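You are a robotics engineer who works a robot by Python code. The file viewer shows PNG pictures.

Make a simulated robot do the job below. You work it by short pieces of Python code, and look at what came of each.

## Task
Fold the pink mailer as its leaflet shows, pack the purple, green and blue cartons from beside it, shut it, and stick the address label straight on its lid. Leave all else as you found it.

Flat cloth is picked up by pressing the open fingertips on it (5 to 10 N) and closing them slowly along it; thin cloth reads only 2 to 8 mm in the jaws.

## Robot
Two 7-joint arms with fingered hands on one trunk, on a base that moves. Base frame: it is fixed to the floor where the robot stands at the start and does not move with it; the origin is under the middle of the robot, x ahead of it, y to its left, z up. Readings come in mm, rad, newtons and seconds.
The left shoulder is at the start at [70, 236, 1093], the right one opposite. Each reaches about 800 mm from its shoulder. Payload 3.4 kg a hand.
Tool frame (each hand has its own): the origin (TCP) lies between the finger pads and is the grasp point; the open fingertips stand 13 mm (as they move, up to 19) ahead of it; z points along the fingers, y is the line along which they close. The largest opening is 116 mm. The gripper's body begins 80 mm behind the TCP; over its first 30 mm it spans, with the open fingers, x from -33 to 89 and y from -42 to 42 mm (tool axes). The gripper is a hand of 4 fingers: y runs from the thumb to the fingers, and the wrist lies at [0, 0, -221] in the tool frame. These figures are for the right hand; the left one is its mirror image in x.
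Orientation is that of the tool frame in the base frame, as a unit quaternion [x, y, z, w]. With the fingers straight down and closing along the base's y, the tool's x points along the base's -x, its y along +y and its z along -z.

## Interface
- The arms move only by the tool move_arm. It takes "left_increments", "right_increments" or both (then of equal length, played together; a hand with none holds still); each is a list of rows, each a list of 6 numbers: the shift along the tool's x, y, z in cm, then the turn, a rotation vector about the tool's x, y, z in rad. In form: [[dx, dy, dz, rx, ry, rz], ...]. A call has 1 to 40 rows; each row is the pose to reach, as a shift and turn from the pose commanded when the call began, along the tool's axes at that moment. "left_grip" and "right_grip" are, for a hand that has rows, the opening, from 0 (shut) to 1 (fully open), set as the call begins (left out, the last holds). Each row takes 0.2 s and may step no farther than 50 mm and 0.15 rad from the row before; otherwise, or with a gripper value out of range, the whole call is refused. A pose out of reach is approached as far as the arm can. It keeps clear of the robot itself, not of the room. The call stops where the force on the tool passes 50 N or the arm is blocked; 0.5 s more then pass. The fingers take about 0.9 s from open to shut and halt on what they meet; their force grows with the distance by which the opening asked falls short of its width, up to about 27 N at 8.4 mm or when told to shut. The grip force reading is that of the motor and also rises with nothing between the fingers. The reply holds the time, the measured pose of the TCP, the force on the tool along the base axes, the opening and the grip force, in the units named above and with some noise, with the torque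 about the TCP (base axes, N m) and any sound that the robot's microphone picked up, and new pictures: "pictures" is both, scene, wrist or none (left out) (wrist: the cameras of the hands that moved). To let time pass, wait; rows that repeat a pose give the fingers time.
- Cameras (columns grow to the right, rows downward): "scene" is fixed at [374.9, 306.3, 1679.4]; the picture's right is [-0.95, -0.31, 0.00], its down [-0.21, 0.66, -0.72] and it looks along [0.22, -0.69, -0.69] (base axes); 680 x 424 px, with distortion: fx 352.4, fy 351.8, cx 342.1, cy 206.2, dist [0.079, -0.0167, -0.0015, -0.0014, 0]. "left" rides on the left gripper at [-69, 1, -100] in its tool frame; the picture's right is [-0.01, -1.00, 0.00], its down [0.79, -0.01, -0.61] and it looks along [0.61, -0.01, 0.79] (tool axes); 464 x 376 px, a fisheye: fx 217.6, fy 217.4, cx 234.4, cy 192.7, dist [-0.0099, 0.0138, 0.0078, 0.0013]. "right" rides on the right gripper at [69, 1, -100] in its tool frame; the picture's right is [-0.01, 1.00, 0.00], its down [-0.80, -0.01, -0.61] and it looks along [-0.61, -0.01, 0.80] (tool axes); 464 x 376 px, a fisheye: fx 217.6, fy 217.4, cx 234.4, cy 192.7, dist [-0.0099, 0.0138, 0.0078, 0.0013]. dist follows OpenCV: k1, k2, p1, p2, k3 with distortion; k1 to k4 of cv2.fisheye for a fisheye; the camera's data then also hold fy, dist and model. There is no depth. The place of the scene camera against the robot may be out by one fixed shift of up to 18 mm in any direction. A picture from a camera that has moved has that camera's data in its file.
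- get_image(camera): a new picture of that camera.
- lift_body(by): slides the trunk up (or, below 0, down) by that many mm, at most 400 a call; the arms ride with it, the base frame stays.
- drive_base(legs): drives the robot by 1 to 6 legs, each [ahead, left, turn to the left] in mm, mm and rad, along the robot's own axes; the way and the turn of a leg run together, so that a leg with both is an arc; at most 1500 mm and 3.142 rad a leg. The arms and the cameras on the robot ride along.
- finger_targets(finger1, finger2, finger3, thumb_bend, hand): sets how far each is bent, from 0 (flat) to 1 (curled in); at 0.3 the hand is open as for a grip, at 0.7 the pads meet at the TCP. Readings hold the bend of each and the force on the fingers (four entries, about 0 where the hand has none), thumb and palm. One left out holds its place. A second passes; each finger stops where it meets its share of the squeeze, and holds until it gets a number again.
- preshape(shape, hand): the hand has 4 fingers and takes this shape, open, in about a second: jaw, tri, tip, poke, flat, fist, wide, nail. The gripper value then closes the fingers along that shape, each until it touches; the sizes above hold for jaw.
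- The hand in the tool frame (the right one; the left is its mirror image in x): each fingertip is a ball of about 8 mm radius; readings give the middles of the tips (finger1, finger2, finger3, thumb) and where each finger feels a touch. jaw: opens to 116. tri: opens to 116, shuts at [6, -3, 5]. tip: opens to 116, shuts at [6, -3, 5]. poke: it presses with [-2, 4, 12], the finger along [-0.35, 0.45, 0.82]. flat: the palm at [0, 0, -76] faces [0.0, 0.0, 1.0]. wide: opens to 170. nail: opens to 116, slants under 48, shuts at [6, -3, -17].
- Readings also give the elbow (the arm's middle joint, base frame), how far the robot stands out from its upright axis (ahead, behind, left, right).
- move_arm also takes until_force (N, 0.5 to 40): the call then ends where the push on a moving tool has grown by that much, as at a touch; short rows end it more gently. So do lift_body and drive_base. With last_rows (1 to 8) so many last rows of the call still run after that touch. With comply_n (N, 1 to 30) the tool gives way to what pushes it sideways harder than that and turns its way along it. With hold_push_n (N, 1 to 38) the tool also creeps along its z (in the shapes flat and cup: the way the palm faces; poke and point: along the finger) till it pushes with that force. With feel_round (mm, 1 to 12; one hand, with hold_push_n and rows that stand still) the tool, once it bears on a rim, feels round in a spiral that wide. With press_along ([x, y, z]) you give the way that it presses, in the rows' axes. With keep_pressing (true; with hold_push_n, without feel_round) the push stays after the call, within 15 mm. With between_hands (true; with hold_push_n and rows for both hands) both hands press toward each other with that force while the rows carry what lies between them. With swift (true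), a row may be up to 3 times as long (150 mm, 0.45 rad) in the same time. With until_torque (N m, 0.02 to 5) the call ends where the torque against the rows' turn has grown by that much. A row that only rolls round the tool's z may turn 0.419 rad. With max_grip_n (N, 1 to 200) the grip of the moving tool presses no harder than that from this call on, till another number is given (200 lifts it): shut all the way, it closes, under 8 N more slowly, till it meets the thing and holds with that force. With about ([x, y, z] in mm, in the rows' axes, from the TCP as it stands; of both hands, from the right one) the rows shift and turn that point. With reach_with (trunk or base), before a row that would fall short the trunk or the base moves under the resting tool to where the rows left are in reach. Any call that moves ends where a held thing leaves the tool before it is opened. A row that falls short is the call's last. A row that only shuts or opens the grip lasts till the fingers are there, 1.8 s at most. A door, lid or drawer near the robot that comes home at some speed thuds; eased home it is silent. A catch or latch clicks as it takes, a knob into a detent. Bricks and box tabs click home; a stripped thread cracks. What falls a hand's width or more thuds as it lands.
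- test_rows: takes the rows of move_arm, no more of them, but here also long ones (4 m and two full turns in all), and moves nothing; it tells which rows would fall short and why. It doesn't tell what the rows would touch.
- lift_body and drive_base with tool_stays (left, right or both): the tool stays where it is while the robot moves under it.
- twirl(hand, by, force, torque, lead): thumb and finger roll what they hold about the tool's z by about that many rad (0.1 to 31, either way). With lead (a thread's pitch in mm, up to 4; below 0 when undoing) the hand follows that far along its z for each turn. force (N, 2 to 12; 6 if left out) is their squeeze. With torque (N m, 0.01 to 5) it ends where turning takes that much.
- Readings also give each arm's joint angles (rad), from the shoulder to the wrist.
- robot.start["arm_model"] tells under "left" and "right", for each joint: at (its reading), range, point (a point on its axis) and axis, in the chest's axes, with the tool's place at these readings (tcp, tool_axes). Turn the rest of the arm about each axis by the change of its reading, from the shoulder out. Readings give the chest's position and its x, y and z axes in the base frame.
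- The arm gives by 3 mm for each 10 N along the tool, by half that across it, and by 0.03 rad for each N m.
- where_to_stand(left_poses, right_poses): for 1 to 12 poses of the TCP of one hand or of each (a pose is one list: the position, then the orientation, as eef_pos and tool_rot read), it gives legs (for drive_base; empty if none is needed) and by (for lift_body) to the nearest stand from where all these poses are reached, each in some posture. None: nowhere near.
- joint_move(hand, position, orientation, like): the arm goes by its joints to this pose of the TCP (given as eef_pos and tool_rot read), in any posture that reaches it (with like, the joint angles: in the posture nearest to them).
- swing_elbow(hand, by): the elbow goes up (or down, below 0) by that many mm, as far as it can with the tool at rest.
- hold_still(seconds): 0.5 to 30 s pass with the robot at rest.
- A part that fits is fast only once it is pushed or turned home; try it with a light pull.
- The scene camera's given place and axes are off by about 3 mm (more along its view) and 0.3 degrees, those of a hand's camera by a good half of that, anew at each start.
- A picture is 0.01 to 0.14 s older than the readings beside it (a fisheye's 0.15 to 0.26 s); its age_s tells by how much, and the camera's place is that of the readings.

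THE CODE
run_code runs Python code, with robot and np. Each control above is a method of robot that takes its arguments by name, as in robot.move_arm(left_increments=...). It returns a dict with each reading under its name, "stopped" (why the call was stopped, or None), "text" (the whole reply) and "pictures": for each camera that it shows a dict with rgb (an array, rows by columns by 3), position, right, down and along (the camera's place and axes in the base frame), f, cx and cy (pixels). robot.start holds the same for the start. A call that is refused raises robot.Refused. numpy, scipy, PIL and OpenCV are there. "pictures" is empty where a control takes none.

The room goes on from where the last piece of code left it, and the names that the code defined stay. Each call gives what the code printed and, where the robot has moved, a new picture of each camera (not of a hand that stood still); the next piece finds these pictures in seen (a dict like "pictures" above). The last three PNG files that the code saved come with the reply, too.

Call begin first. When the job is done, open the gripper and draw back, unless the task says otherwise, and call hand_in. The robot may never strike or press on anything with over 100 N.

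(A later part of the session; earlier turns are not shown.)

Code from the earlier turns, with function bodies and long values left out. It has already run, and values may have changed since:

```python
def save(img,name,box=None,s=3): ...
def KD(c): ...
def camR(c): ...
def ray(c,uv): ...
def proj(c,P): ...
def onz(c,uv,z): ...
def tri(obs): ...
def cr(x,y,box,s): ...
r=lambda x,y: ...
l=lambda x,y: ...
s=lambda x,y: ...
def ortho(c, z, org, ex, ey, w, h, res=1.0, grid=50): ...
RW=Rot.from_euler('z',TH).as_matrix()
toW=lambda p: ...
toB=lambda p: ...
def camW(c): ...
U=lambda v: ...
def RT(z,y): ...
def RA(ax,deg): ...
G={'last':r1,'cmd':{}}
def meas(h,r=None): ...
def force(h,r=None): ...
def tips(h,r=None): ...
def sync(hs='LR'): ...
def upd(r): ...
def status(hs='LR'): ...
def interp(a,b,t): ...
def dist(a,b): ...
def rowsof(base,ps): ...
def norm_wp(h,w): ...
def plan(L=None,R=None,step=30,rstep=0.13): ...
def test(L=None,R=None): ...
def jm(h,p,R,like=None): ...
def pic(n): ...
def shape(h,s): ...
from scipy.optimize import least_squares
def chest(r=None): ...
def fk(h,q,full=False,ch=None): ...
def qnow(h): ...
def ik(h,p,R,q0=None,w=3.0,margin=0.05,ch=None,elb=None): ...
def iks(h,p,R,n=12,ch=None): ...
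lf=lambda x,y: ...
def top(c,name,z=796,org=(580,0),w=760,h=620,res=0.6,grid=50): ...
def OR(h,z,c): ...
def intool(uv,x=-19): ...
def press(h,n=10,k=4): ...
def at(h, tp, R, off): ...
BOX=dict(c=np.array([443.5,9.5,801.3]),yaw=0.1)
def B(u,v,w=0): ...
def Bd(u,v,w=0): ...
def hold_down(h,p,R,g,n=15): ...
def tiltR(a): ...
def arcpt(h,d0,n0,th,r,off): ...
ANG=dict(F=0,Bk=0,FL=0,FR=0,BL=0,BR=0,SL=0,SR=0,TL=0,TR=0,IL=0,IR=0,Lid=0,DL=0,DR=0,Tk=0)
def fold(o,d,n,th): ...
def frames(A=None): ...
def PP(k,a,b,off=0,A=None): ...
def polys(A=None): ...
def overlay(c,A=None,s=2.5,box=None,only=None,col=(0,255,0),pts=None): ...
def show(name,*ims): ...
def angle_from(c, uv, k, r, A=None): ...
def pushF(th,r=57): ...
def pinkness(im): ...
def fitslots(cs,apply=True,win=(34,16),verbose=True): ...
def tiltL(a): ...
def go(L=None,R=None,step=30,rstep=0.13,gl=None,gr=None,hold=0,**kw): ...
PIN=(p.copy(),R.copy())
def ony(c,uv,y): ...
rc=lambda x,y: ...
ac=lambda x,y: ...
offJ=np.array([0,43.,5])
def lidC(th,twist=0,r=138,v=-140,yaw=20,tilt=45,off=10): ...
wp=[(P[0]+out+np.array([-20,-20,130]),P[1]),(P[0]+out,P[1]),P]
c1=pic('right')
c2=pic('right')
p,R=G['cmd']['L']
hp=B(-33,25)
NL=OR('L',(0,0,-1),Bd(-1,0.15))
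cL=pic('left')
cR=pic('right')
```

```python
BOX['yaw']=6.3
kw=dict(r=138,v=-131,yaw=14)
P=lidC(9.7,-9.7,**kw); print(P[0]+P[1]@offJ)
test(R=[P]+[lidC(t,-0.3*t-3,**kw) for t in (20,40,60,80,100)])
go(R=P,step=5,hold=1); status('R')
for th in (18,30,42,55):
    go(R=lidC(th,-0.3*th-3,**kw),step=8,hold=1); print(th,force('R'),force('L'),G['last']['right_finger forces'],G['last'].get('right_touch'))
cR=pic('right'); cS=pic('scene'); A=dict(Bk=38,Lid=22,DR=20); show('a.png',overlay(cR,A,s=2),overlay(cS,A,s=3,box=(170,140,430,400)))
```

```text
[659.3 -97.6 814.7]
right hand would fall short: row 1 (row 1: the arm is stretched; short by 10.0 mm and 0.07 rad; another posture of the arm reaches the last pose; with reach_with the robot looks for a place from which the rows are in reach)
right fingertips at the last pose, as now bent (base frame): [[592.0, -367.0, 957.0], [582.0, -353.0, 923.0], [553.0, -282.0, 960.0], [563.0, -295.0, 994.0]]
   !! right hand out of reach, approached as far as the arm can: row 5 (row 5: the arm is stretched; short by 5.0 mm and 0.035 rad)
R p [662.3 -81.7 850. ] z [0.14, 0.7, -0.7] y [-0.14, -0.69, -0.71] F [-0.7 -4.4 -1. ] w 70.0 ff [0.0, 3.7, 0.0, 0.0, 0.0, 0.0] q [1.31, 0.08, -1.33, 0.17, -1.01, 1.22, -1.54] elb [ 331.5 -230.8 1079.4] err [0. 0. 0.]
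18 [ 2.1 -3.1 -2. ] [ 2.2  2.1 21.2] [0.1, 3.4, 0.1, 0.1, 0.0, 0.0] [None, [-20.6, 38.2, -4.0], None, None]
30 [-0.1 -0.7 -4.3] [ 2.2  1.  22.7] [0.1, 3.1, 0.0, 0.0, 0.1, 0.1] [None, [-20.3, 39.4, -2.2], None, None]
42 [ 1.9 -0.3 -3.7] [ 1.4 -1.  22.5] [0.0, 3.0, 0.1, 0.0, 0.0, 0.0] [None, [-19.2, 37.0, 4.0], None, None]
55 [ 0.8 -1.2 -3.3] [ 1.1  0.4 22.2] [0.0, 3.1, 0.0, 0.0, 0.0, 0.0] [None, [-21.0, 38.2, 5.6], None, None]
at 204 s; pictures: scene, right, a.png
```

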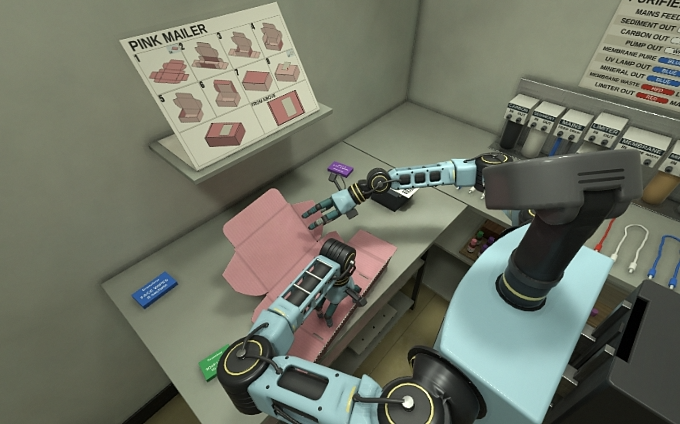

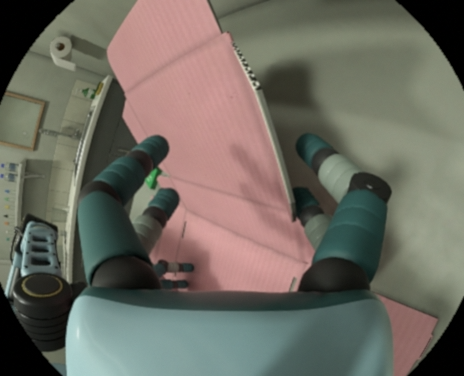

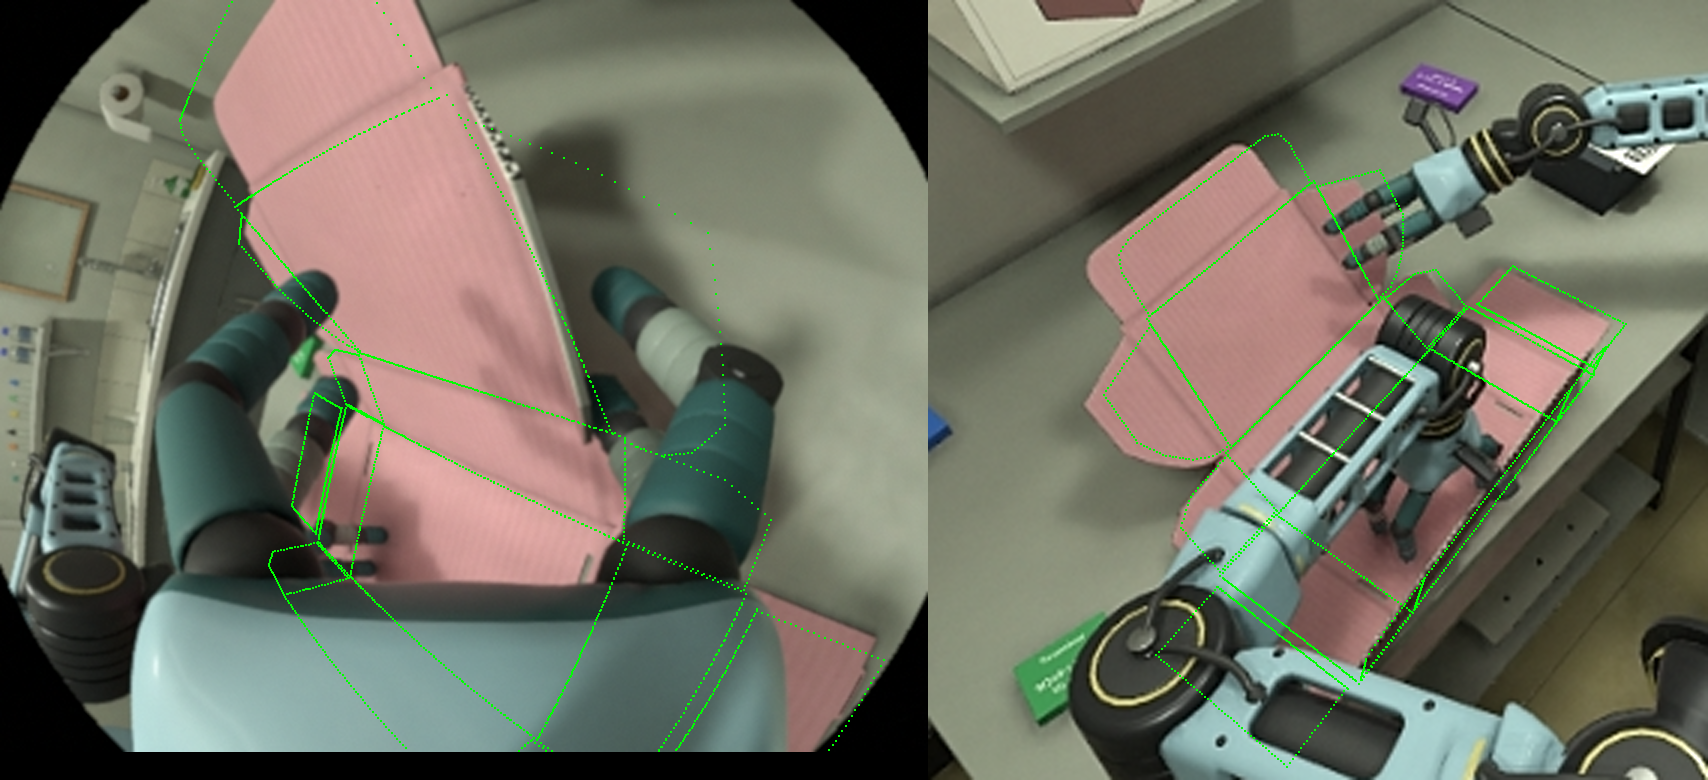

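```python
BOX['c'][1]+=6
def inpanel(k,P,A=None):
    o,d,n,e=frames(A)[k]; P=np.atleast_2d(P)-o; return np.stack([P@d,P@e,P@n],1)
A=dict(Bk=38,Lid=14,DR=50)
print(inpanel('Lid',tips('R'),A))
for th,v in((50,-122),(45,-110),(42,-98)):
    go(R=lidC(th,-19,r=138,v=v,yaw=14),step=5,hold=1); print(th,force('R'),force('L'),G['last']['right_finger forces'],G['last'].get('right_touch'))
print(inpanel('Lid',tips('R'),A))
cR=pic('right'); cS=pic('scene'); show('a.png',overlay(cR,A,s=2),overlay(cS,A,s=3,box=(170,140,430,400)))
```

```text
[[  82.2 -140.4   10.1]
 [  46.7 -130.4   20.5]
 [  78.3  -71.5   75.2]
 [ 114.   -79.8   63.7]]
50 [ 0.9 -3.3 -1.6] [ 1.2 -0.8 22.3] [0.0, 3.5, 0.0, 0.0, 0.0, 0.0] [None, [-20.4, 38.0, 8.0], None, None]
45 [ 0.9 -3.5 -0.4] [ 2.2  0.  21.5] [0.1, 3.2, 0.0, 0.0, 0.0, 0.1] [None, [-19.2, 39.6, 9.5], None, None]
42 [ 0.7 -3.3 -0.6] [ 1.   0.9 21.6] [0.0, 2.3, 0.0, 0.1, 0.0, 0.1] [None, [-21.7, 42.9, 11.2], None, None]
[[  79.2 -104.1  -23.3]
 [  47.1  -94.2   -5. ]
 [  89.1  -35.1   40.9]
 [ 121.6  -43.4   22.1]]
at 209 s; pictures: scene, right, a.png
```

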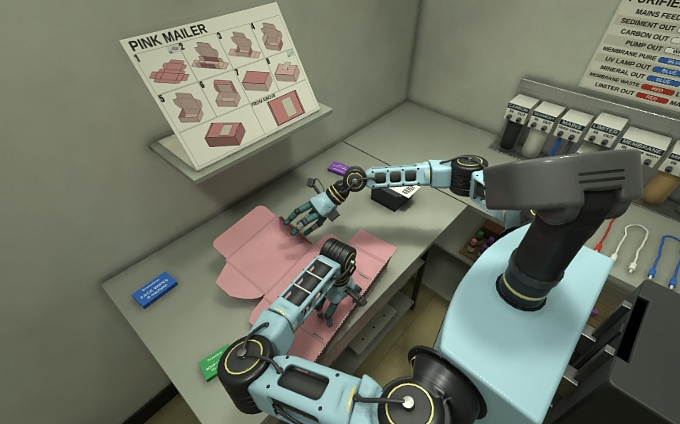

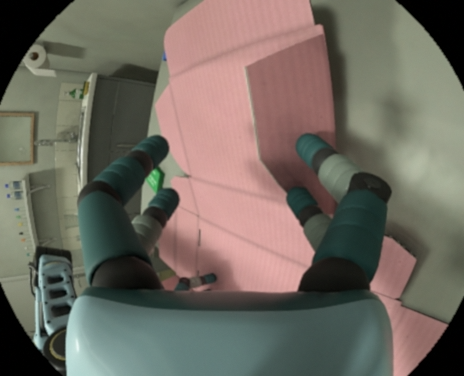

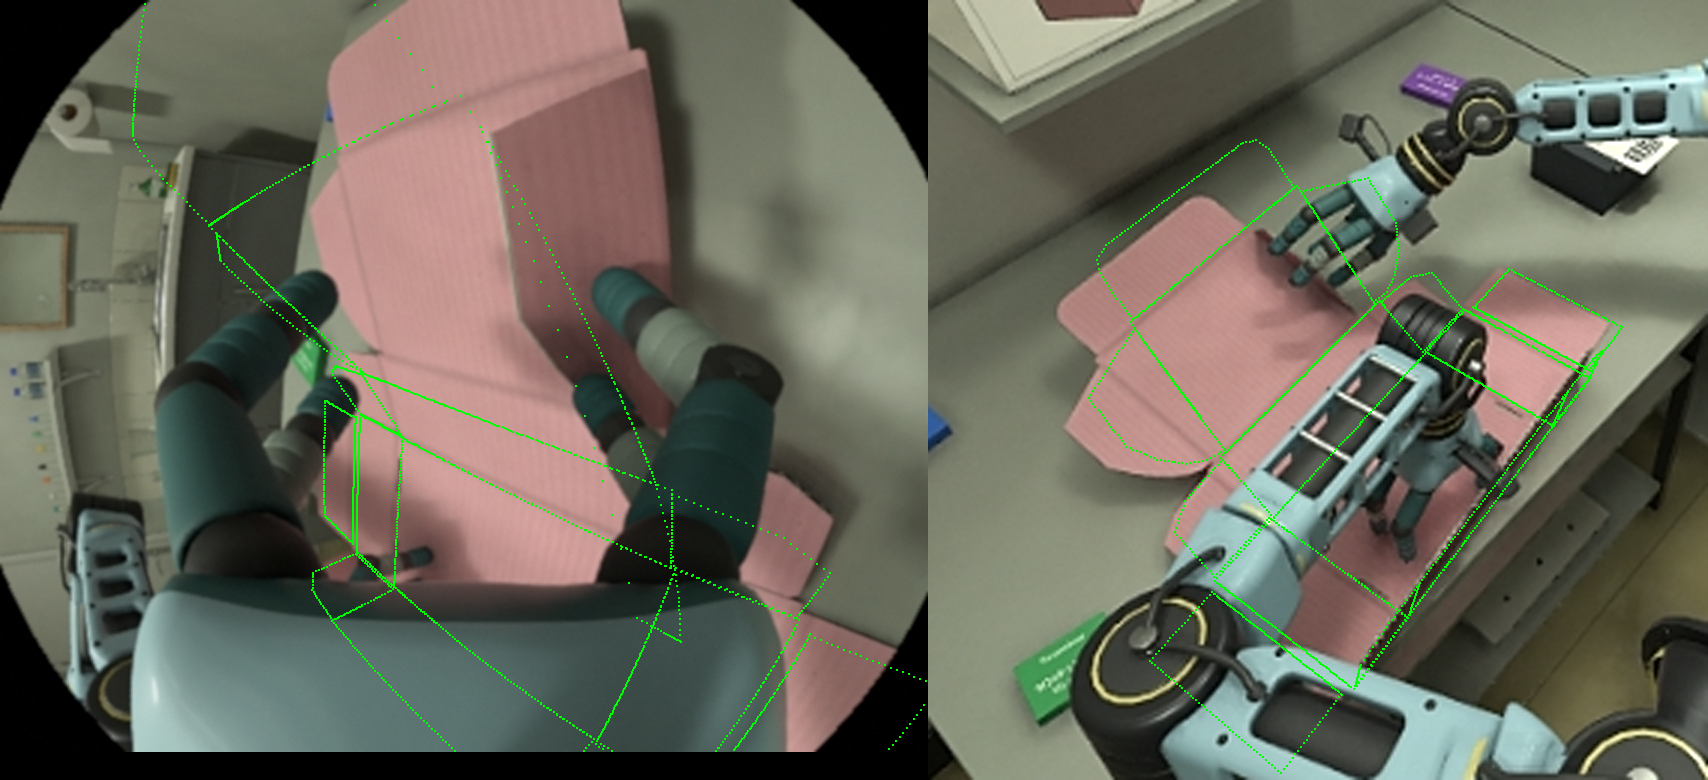

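```python
p,R=G['cmd']['R']
go(R=[(p+Bd(0,-22,-18),R),(p+Bd(0,-50,-28),R)],step=5,hold=2); status('R')
c1=pic('right')
p,R=G['cmd']['R']
go(R=(p+Bd(-30,-30,50),R),step=15,hold=2); status()
cR=pic('right'); cS=pic('scene'); A=dict(Bk=3,Lid=0,DR=65); show('a.png',overlay(cR,A,s=2),overlay(cS,A,s=3,box=(170,140,430,400)))
```

```text
R p [621.2 -86.4 890.9] z [0.36, 0.73, -0.58] y [0.19, -0.67, -0.72] F [0.3 0.  0.1] w 69.5 ff [0.0, 0.1, 0.0, 0.0, 0.0, 0.1] q [1.18, 0.71, -1.36, 1.32, -1.16, 0.69, -1.37] elb [ 278.3 -389.8 1066.1] err [-1.5  0.1 -1.1]
L p [395.8  28.5 815.2] z [0.0, 0.0, -1.0] y [-0.04, -1.0, 0.0] F [ 1.3  0.5 21.4] w 82.1 ff [1.3, 9.3, 2.9, 0.0, 8.1, 0.0] q [1.26, 0.43, -1.58, 1.82, -1.88, 1.5, 2.93] elb [ 312.   322.6 1067.3] err [ 1.1 -1.5  1.3]
R p [ 594.9 -118.   940.4] z [0.36, 0.73, -0.58] y [0.19, -0.67, -0.72] F [ 0.1 -0.2  0.3] w 69.5 ff [0.0, 0.0, 0.0, 0.1, 0.0, 0.0] q [1.24, 0.89, -1.35, 1.53, -1.17, 0.74, -1.27] elb [ 249.8 -430.8 1091.1] err [-1.4  1.7 -1.6]
at 214 s; pictures: scene, right, a.png
```

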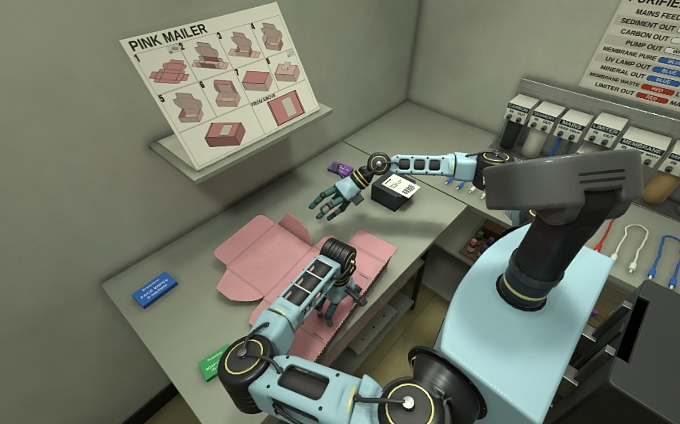

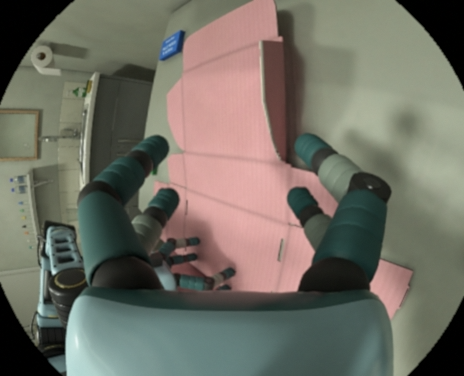

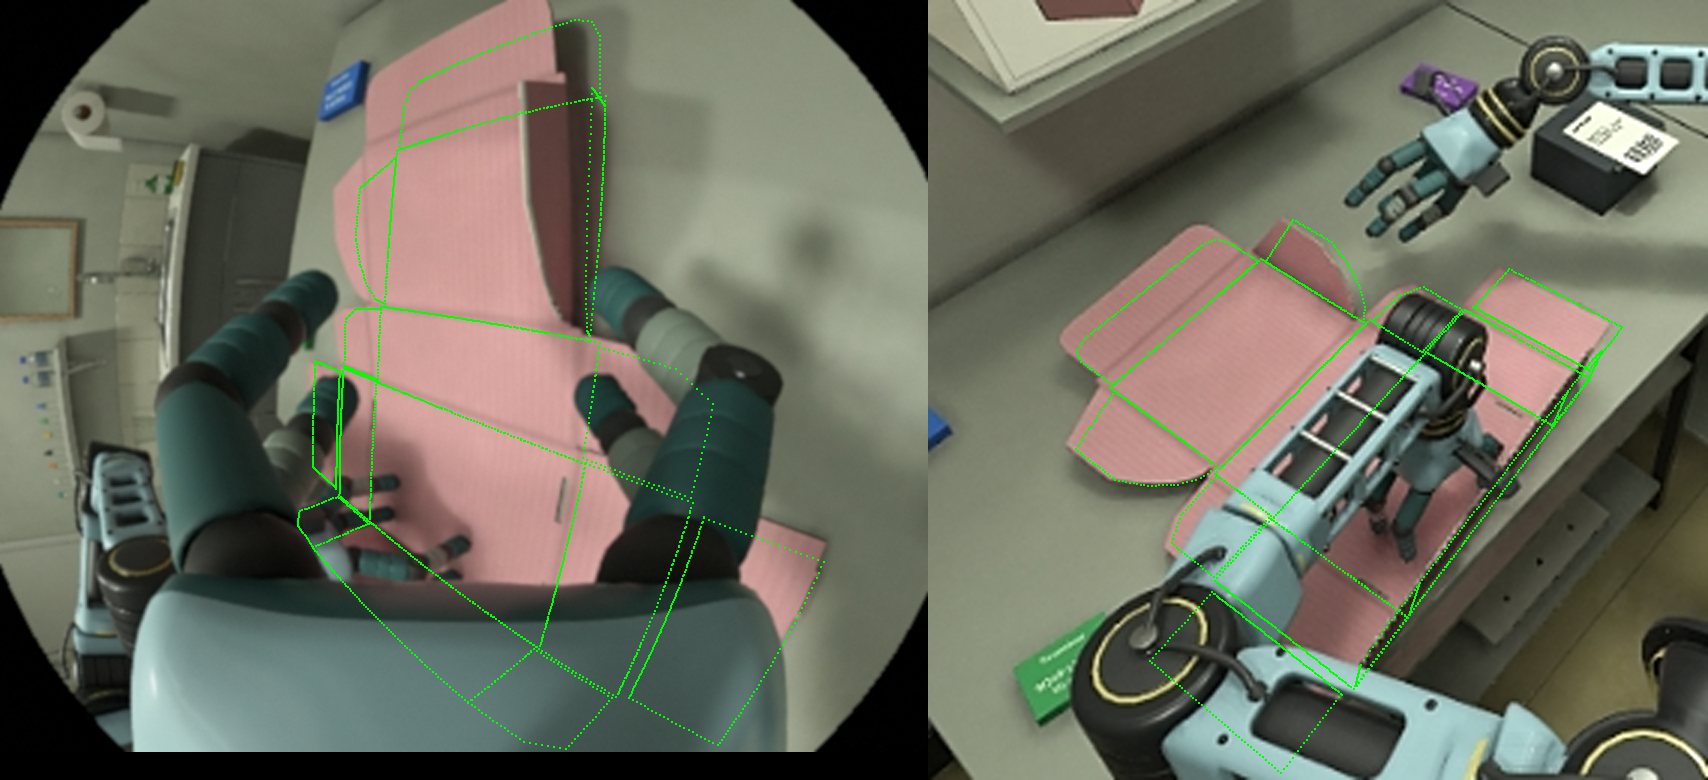

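```python
def mp(k,a,b,A=None,off=0): return B(a,b,off) if k=='base' else PP(k,a,b,off,A)
def fit(obs,free,A0=None,pose=True,apply=True,prior=0.02):
    A0={**ANG,**(A0 or {})}; c0=BOX['c'].copy(); y0=BOX['yaw']
    x0=np.array([A0[k] for k in free]+([c0[0],c0[1],y0] if pose else []),float)
    def setx(x):
        A=dict(A0); A.update(dict(zip(free,x)))
        if pose: BOX['c'][:2]=x[-3:-1]; BOX['yaw']=x[-1]
        return A
    def f(x):
        A=setx(x); e=[]
        for c,uv,m in obs:
            P=mp(*m[:3],A,*m[3:]); d=ray(c,uv); v=P-c['position']; e+=list((v-d*(v@d))*(0.6 if c['model']!='fisheye' else 1))
        return np.r_[e,prior*(x-x0)]
    s=least_squares(f,x0); A=setx(s.x)
    print({k:round(float(A[k]),1) for k in free},BOX['c'],round(BOX['yaw'],2),'res',np.linalg.norm(s.fun[:3*len(obs)].reshape(-1,3),axis=1))
    if apply: ANG.update({k:float(A[k]) for k in free})
    else: BOX['c'][:]=c0; BOX['yaw']=y0
    return A
h2=lambda x,y:cr(x,y,(0,0),2); s3=lambda x,y:cr(x-928,y,(170,140),3)
obs=[(cR,h2(520,84),('DR',65.5,122)),(cR,h2(563,75),('Lid',150,-108)),(cR,h2(334,193),('DL',65.5,122)),(cR,h2(826,541),('IR',70,72)),(cR,h2(561,500),('base',41,-113)),
(cS,s3(1284,220),('DR',65.5,122)),(cS,s3(1067,445),('DL',65.5,122)),(cS,s3(1500,270),('IR',70,72)),(cS,s3(1099,380),('Lid',150,108))]
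fit(obs,['Bk','Lid','DR'],dict(Bk=8,DR=70))
def dustgrip(A,a=36,b=84,lean=18,h='R'):
    o,d,n,e=frames(A)['D'+h]; z=-d*np.cos(np.radians(lean))+e*np.sin(np.radians(lean))
    R=OR(h,z,e); return (o+d*a+e*b-R[:,2]*4,R)
for th in (ANG['Bk'],30,60,90,100):
    P=dustgrip(dict(Bk=th,DR=68),lean=22); q,e=ik('R',*P); print(th,P[0],P[1][:,2].round(2).tolist(),'wrist',P[0]-221*P[1][:,2],np.round(q,2).tolist(),round(e,1))
```

```text
{'Bk': 4.6, 'Lid': 8.3, 'DR': 73.9} [432.8  17.7 801.3] 8.12 res [1.3 0.7 1.4 2.  3.4 2.4 1.5 2.1 1.1]
4.621588544424084 [670.9 -72.5 861.5] [0.5, 0.42, -0.75] wrist [ 559.9 -165.9 1028.2] [1.34, 0.48, -1.59, 1.18, -1.72, 0.67, -0.96] 0.0
30 [631.5 -78.1 918.1] [0.77, 0.46, -0.44] wrist [ 461.4 -179.9 1015.9] [0.81, 0.68, -1.01, 1.73, -2.6, 0.63, -0.71] 0.0
60 [559.7 -88.3 955.2] [0.88, 0.48, 0.03] wrist [ 365.4 -193.6  948.6] [0.99, 0.95, -1.57, 2.0, -0.93, -0.69, -2.51] 0.0
90 [479.1 -99.8 951.1] [0.74, 0.46, 0.49] wrist [ 315.6 -200.7  841.8] [0.49, 0.88, -1.35, 1.84, -1.9, -1.03, -2.18] 0.0
100 [ 454.  -103.4  940.5] [0.64, 0.44, 0.63] wrist [ 312.  -201.2  802.3] [0.48, 0.81, -1.39, 1.7, -2.08, -1.24, -2.14] 0.0
at 214 s; pictures: none, as the robot has not moved
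```

```python
gk=dict(a=38,b=86,lean=10)
P=dustgrip({},**gk)
go(R=(P[0]-P[1][:,2]*55,P[1]),gr=0.45); go(R=P,step=10,hold=2,until_force=4); status('R')
go(R=P,gr=0,hold=4,max_grip_n=20); status('R')
b0,l0=ANG['Bk'],ANG['Lid']
def lidpath(t): return dustgrip(dict(Bk=t,Lid=l0-13*(t-b0)/(95-b0)),**gk)
test(R=[lidpath(t) for t in (20,40,60,80,95)])
for t in (15,30,45,60):
    go(R=lidpath(t),step=10,hold=1); print(t,force('R'),np.array(G['last']['right_torque'])@RW,force('L'),G['last']['right_finger forces'])
    if np.linalg.norm(force('R'))>14: break
cR=pic('right'); cS=pic('scene'); A=dict(Bk=t,Lid=l0-13*(t-b0)/(95-b0)); show('a.png',overlay(cR,A,s=2),overlay(cS,A,s=3,box=(170,140,430,400)))
```

```text
R p [672.4 -67.  863.8] z [0.34, 0.32, -0.88] y [0.2, -0.94, -0.27] F [ 0.2  0.8 -0.5] w 51.0 ff [0.0, 0.0, 0.1, 0.0, 0.0, 0.0] q [1.43, 0.29, -1.62, 0.9, -1.54, 0.94, -1.14] elb [ 332.4 -284.6 1108.5] err [-0.   2.  -1.7]
R p [672.4 -67.2 863.9] z [0.34, 0.32, -0.88] y [0.2, -0.94, -0.27] F [-0.6 -1.1  0.1] w 0.0 ff [19.3, 18.0, 16.7, 0.0, 19.7, 0.0] q [1.43, 0.29, -1.62, 0.9, -1.54, 0.94, -1.14] elb [ 336.  -289.5 1112. ] err [-0.   1.8 -1.6]
right hand would fall short: row 3, 4 (row 3: joint 5 at its end (1 is at the shoulder); short by 14.0 mm and 0.087 rad; another posture of the arm reaches the last pose; with reach_with the robot looks for a place from which the rows are in reach)
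right fingertips at the last pose, as now bent (base frame): [[568.0, -338.0, 978.0], [574.0, -337.0, 941.0], [575.0, -325.0, 941.0], [568.0, -325.0, 978.0]]
15 [-2.4 -0.6 -3.7] [-0.  -0.1  0. ] [-0.4  0.1 21.8] [19.0, 18.5, 16.4, 0.0, 20.3, 0.0]
30 [-0.5 -0.9 -3.9] [-0.  -0.2  0. ] [-0.2  0.4 22.2] [19.8, 18.6, 15.2, 0.0, 21.9, 0.0]
45 [ 0.1  0.2 -6.2] [-0.  -0.3  0. ] [-0.9  2.3 23. ] [19.9, 18.4, 14.4, 0.1, 22.4, 0.0]
   !! right hand out of reach, approached as far as the arm can: row 3 (row 3: joint 5 at its end (1 is at the shoulder); short by 8.0 mm and 0.035 rad)
   off R 17.8 0.101
60 [ 1.3  0.3 -5.2] [ 0.1 -0.3 -0. ] [-0.9  1.6 23.4] [19.5, 17.7, 15.5, 0.1, 21.5, 0.0]
at 227 s; pictures: scene, right, a.png
```

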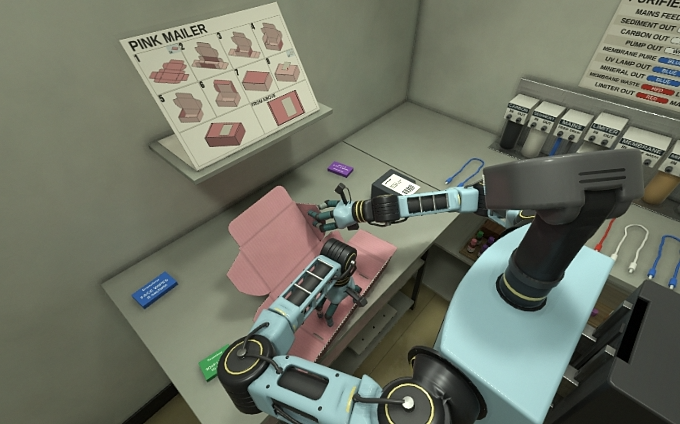

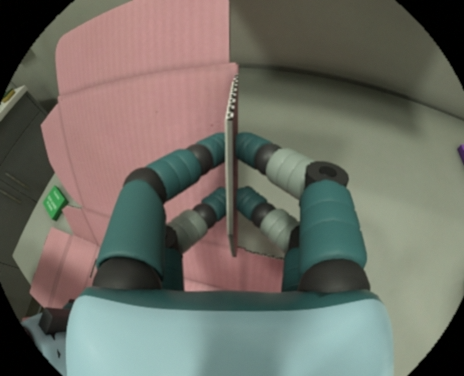

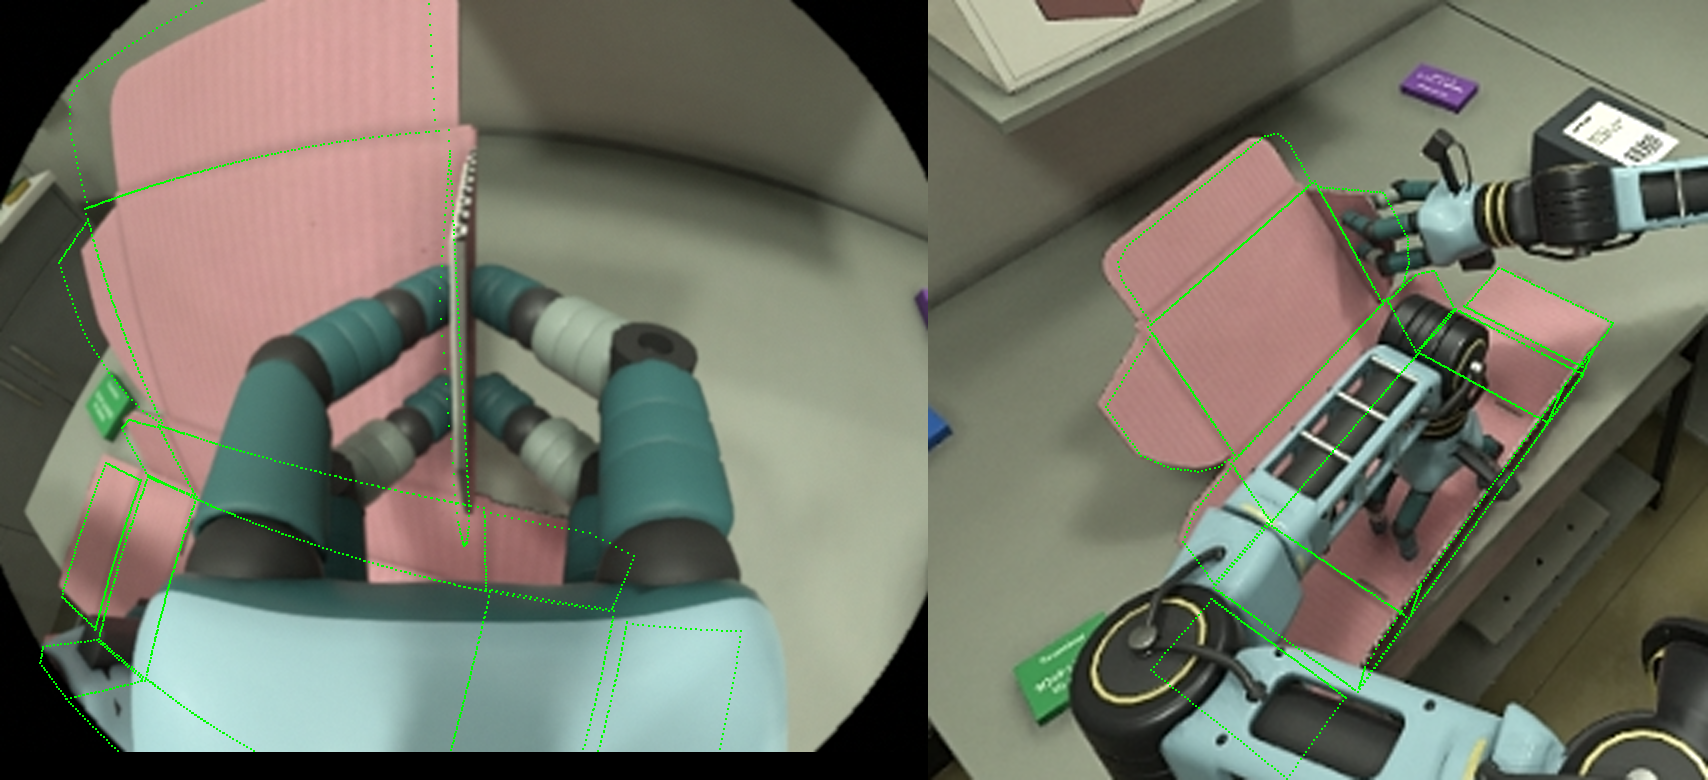

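```python
status('R')
def lidpath(t,dr=None): return dustgrip(dict(Bk=t,Lid=l0-13*(t-b0)/(95-b0),DR=dr or ANG['DR']),**gk)
for dr in (74,60,50):
    print(dr); test(R=[lidpath(t,dr) for t in (60,70,80,90,98)])
upd(robot.swing_elbow(hand='right',by=60)); status('R')
for dr in (74,60):
    print(dr); test(R=[lidpath(t,dr) for t in (60,70,80,90,98)])
```

```text
R p [585.6 -80.2 951.2] z [0.82, 0.39, -0.41] y [0.36, -0.92, -0.16] F [ 1.3  0.3 -5.2] w 0.0 ff [19.5, 17.7, 15.5, 0.1, 21.5, 0.0] q [0.82, 0.8, -1.07, 2.01, -2.86, 0.8, -0.5] elb [ 227.2 -413.3 1014.5] err [0. 0. 0.]
74
right hand would fall short: row 1, 2, 3, 4, 5 (row 1: joint 5 at its end (1 is at the shoulder); short by 15.0 mm and 0.087 rad; another posture of the arm reaches the last pose; with reach_with the robot looks for a place from which the rows are in reach)
right fingertips at the last pose, as now bent (base frame): [[559.0, -336.0, 977.0], [568.0, -337.0, 940.0], [568.0, -325.0, 939.0], [560.0, -324.0, 976.0]]
60
every row is in reach
right fingertips at the last pose, as now bent (base frame): [[562.0, -346.0, 977.0], [571.0, -345.0, 940.0], [568.0, -333.0, 940.0], [560.0, -334.0, 976.0]]
50
every row is in reach
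right fingertips at the last pose, as now bent (base frame): [[566.0, -352.0, 977.0], [574.0, -350.0, 940.0], [569.0, -339.0, 940.0], [561.0, -341.0, 976.0]]
R p [585.5 -80.7 951. ] z [0.83, 0.4, -0.4] y [0.36, -0.92, -0.16] F [ 1.6  1.1 -4. ] w 0.0 ff [19.2, 17.7, 15.3, 0.0, 21.7, 0.0] q [0.82, 0.8, -1.07, 2.01, -2.86, 0.8, -0.5] elb [ 228.3 -415.3 1016.4] err [-0.1 -0.5 -0.2]
74
right hand would fall short: row 1, 2, 3, 4, 5 (row 1: joint 5 at its end (1 is at the shoulder); short by 15.0 mm and 0.087 rad; another posture of the arm reaches the last pose; with reach_with the robot looks for a place from which the rows are in reach)
right fingertips at the last pose, as now bent (base frame): [[559.0, -336.0, 977.0], [568.0, -337.0, 940.0], [568.0, -325.0, 939.0], [560.0, -324.0, 976.0]]
60
every row is in reach
right fingertips at the last pose, as now bent (base frame): [[562.0, -346.0, 977.0], [571.0, -345.0, 940.0], [568.0, -333.0, 940.0], [560.0, -334.0, 976.0]]
at 228 s; pictures: scene
```

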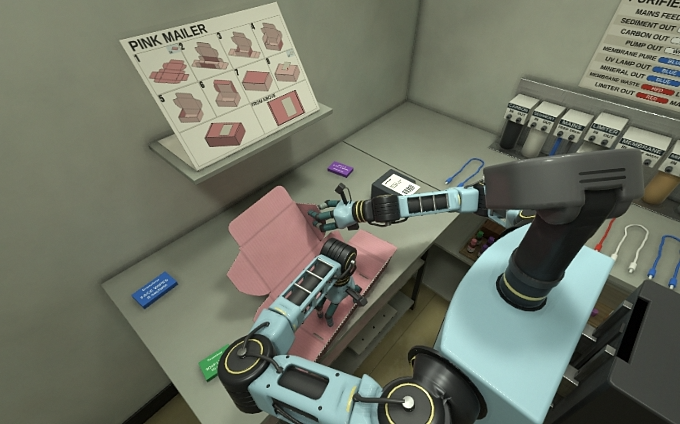

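```python
go(R=lidpath(55,54),step=8,rstep=0.08,hold=1); status('R')
for t in (66,78,90,99):
    go(R=lidpath(t,54),step=8,rstep=0.08,hold=1); print(t,force('R'),np.round(np.array(G['last']['right_torque'])@RW,2).tolist(),force('L'),np.round(qnow('R'),2).tolist())
    if np.linalg.norm(force('R'))>14: break
cR=pic('right'); cS=pic('scene'); A=dict(Bk=t,Lid=l0-13*(t-b0)/(95-b0),DR=54); show('a.png',overlay(cR,A,s=2),overlay(cS,A,s=3,box=(170,140,430,400)))
```

```text
R p [589.  -93.1 951.3] z [0.67, 0.68, -0.3] y [0.6, -0.73, -0.33] F [-2.   4.  -8.3] w 0.0 ff [17.8, 18.2, 16.5, 0.0, 21.1, 0.0] q [1.06, 0.99, -1.35, 1.84, -2.18, 0.18, -0.92] elb [ 222.  -448.7 1069.6] err [-0.3  0.9  0.1]
66 [ 0.7  3.  -7.5] [-0.03, -0.21, 0.0] [-2.8 -3.  23. ] [0.68, 1.01, -1.01, 1.96, -2.52, 0.14, -0.85]
78 [ 1.9  3.1 -8.4] [-0.01, -0.17, -0.03] [-3.2 -0.8 24.4] [0.3, 0.96, -0.7, 2.04, -2.74, 0.04, -0.93]
90 [ 2.3  1.  -6.6] [-0.05, -0.08, -0.08] [-1.9 -0.4 21.6] [0.04, 0.89, -0.54, 2.06, -2.72, -0.15, -1.2]
99 [ 2.8 -0.3 -6.8] [-0.15, -0.19, -0.12] [-4.  -2.6 22.5] [-0.06, 0.87, -0.52, 2.04, -2.71, -0.33, -1.35]
at 236 s; pictures: scene, right, left, a.png
```

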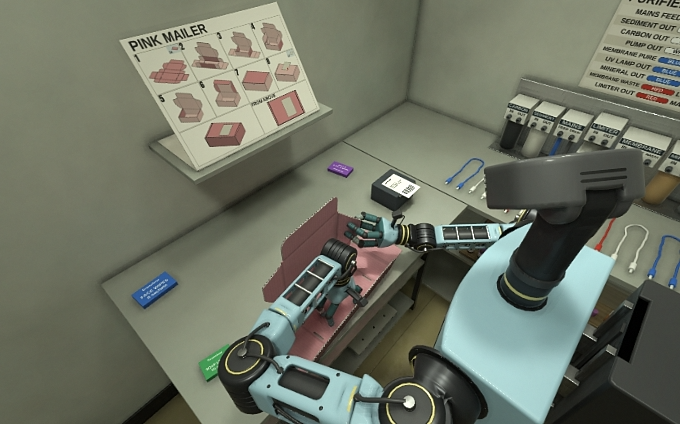

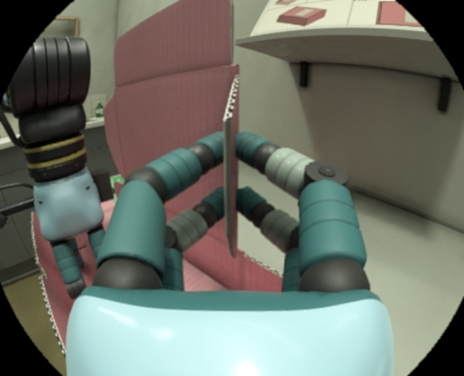

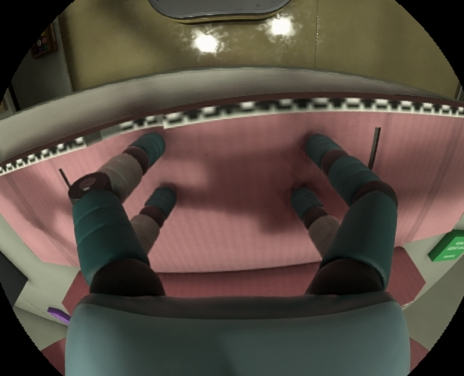

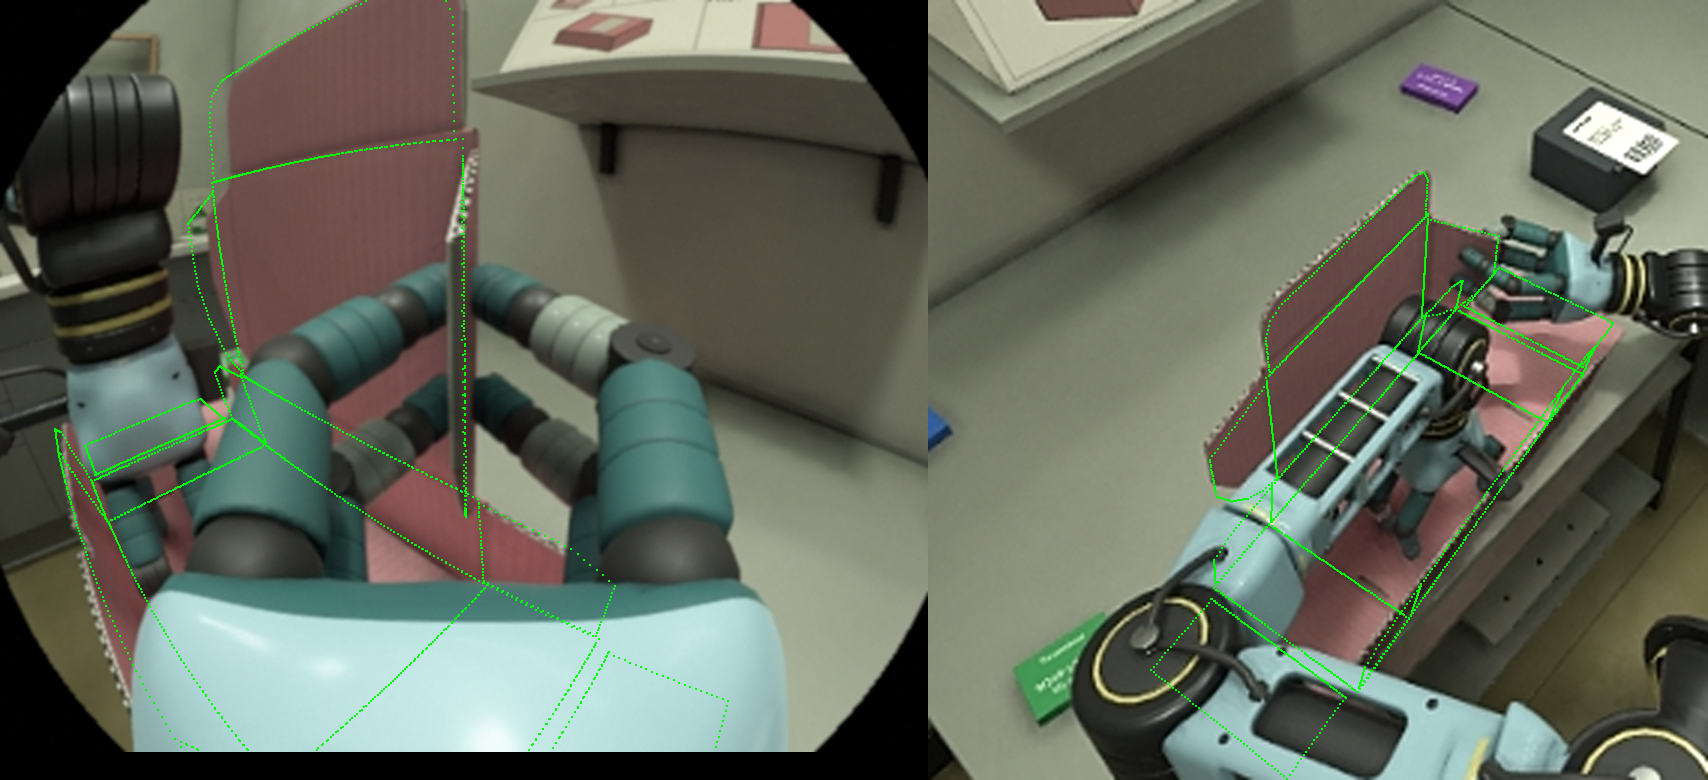

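```python
for t,la in((108,96),(116,97),(123,98),(130,99)):
    go(R=dustgrip(dict(Bk=t,Lid=la-t,DR=54),**gk),step=4,rstep=0.05,hold=1); print(t,force('R'),np.round(np.array(G['last']['right_torque'])@RW,2).tolist(),force('L'),np.round(qnow('R'),2).tolist())
    if np.linalg.norm(force('R'))>18: break
cR=pic('right'); cS=pic('scene'); A=dict(Bk=t,Lid=la-t,DR=54); show('a.png',overlay(cR,A,s=2),overlay(cS,A,s=3,box=(170,140,430,400)))
```

```text
108 [ 4.5 -0.8 -3.8] [-0.08, -0.24, -0.14] [-4.2 -3.3 21.5] [-0.06, 0.92, -0.58, 2.04, -2.57, -0.43, -1.52]
116 [ 5.   1.3 -1.6] [-0.04, -0.42, -0.11] [-3.5 -2.5 20.8] [-0.08, 0.95, -0.61, 2.04, -2.53, -0.49, -1.58]
123 [4.5 2.2 1.2] [0.03, -0.55, -0.07] [-3.8 -3.  20.5] [-0.1, 0.95, -0.61, 2.04, -2.54, -0.53, -1.6]
130 [4.1 2.3 4.2] [0.04, -0.66, -0.08] [-3.2 -3.  20.7] [-0.12, 0.95, -0.62, 2.03, -2.56, -0.58, -1.61]
at 240 s; pictures: scene, right, a.png
```

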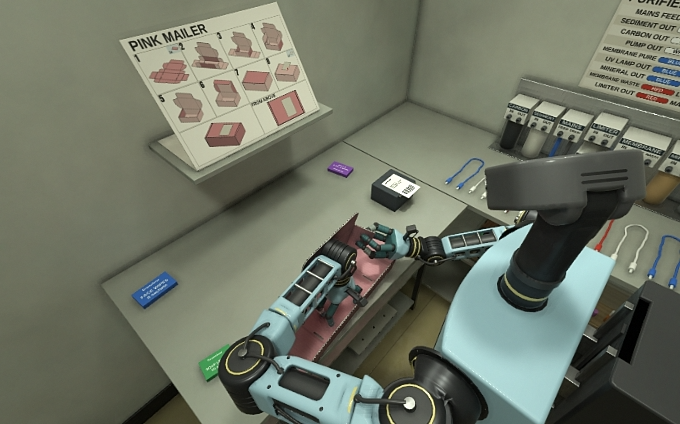

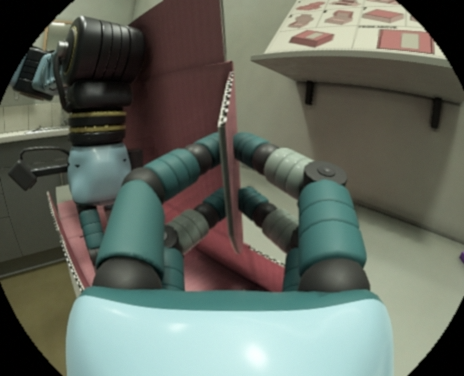

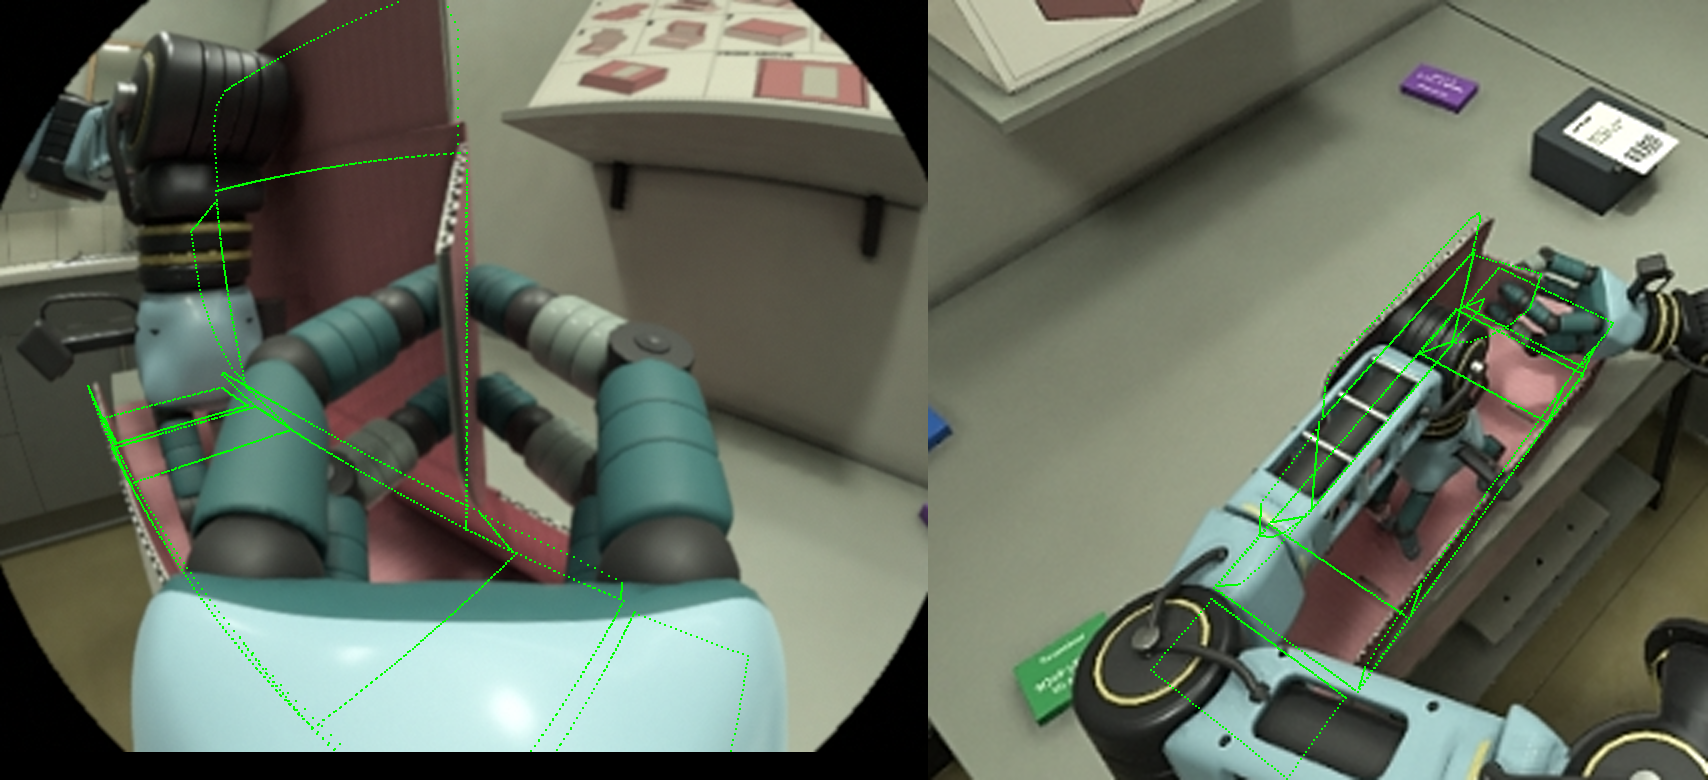

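```python
for t,la in((118,98),(105,95),(92,90),(86,86)):
    go(R=dustgrip(dict(Bk=t,Lid=la-t,DR=56),**gk),step=6,rstep=0.05,hold=1); print(t,force('R'),np.round(np.array(G['last']['right_torque'])@RW,2).tolist())
p,R=G['cmd']['R']
go(R=(p,R),gr=0.6,hold=4)
go(R=(p-R[:,2]*70+np.array([0,0,20]),R),step=12,hold=2); status()
cR=pic('right'); cS=pic('scene'); A=dict(Bk=85,Lid=0,DR=70); show('a.png',overlay(cR,A,s=2),overlay(cS,A,s=3,box=(170,140,430,400)))
```

```text
118 [ 4.3 -1.9 -1.8] [-0.01, -0.22, -0.11]
105 [ 2.1 -0.9 -5.3] [-0.1, -0.07, -0.13]
92 [ 1.  -1.  -6.9] [-0.13, 0.09, -0.05]
86 [ 0.5 -0.3 -7. ] [-0.12, 0.15, -0.01]
L p [393.8  28.1 815.1] z [0.0, 0.0, -1.0] y [-0.04, -1.0, 0.0] F [-0.1 -0.3 21.2] w 74.8 ff [4.7, 4.8, 4.6, 0.1, 7.3, 0.0] q [1.26, 0.43, -1.58, 1.81, -1.88, 1.5, 2.93] elb [ 314.2  324.6 1066.9] err [-0.9 -1.9  1.2]
R p [ 453.3 -150.8  973.9] z [0.74, 0.66, 0.11] y [0.66, -0.75, -0.04] F [-0.6 -0.3  0.4] w 68.1 ff [0.0, 0.0, 0.0, 0.0, 0.1, 0.0] q [-0.31, 1.11, -0.29, 2.24, -2.3, -0.27, -1.55] elb [  53.7 -476.6 1015.3] err [ 0.4  0.4 -0.1]
at 249 s; pictures: scene, right, a.png
```

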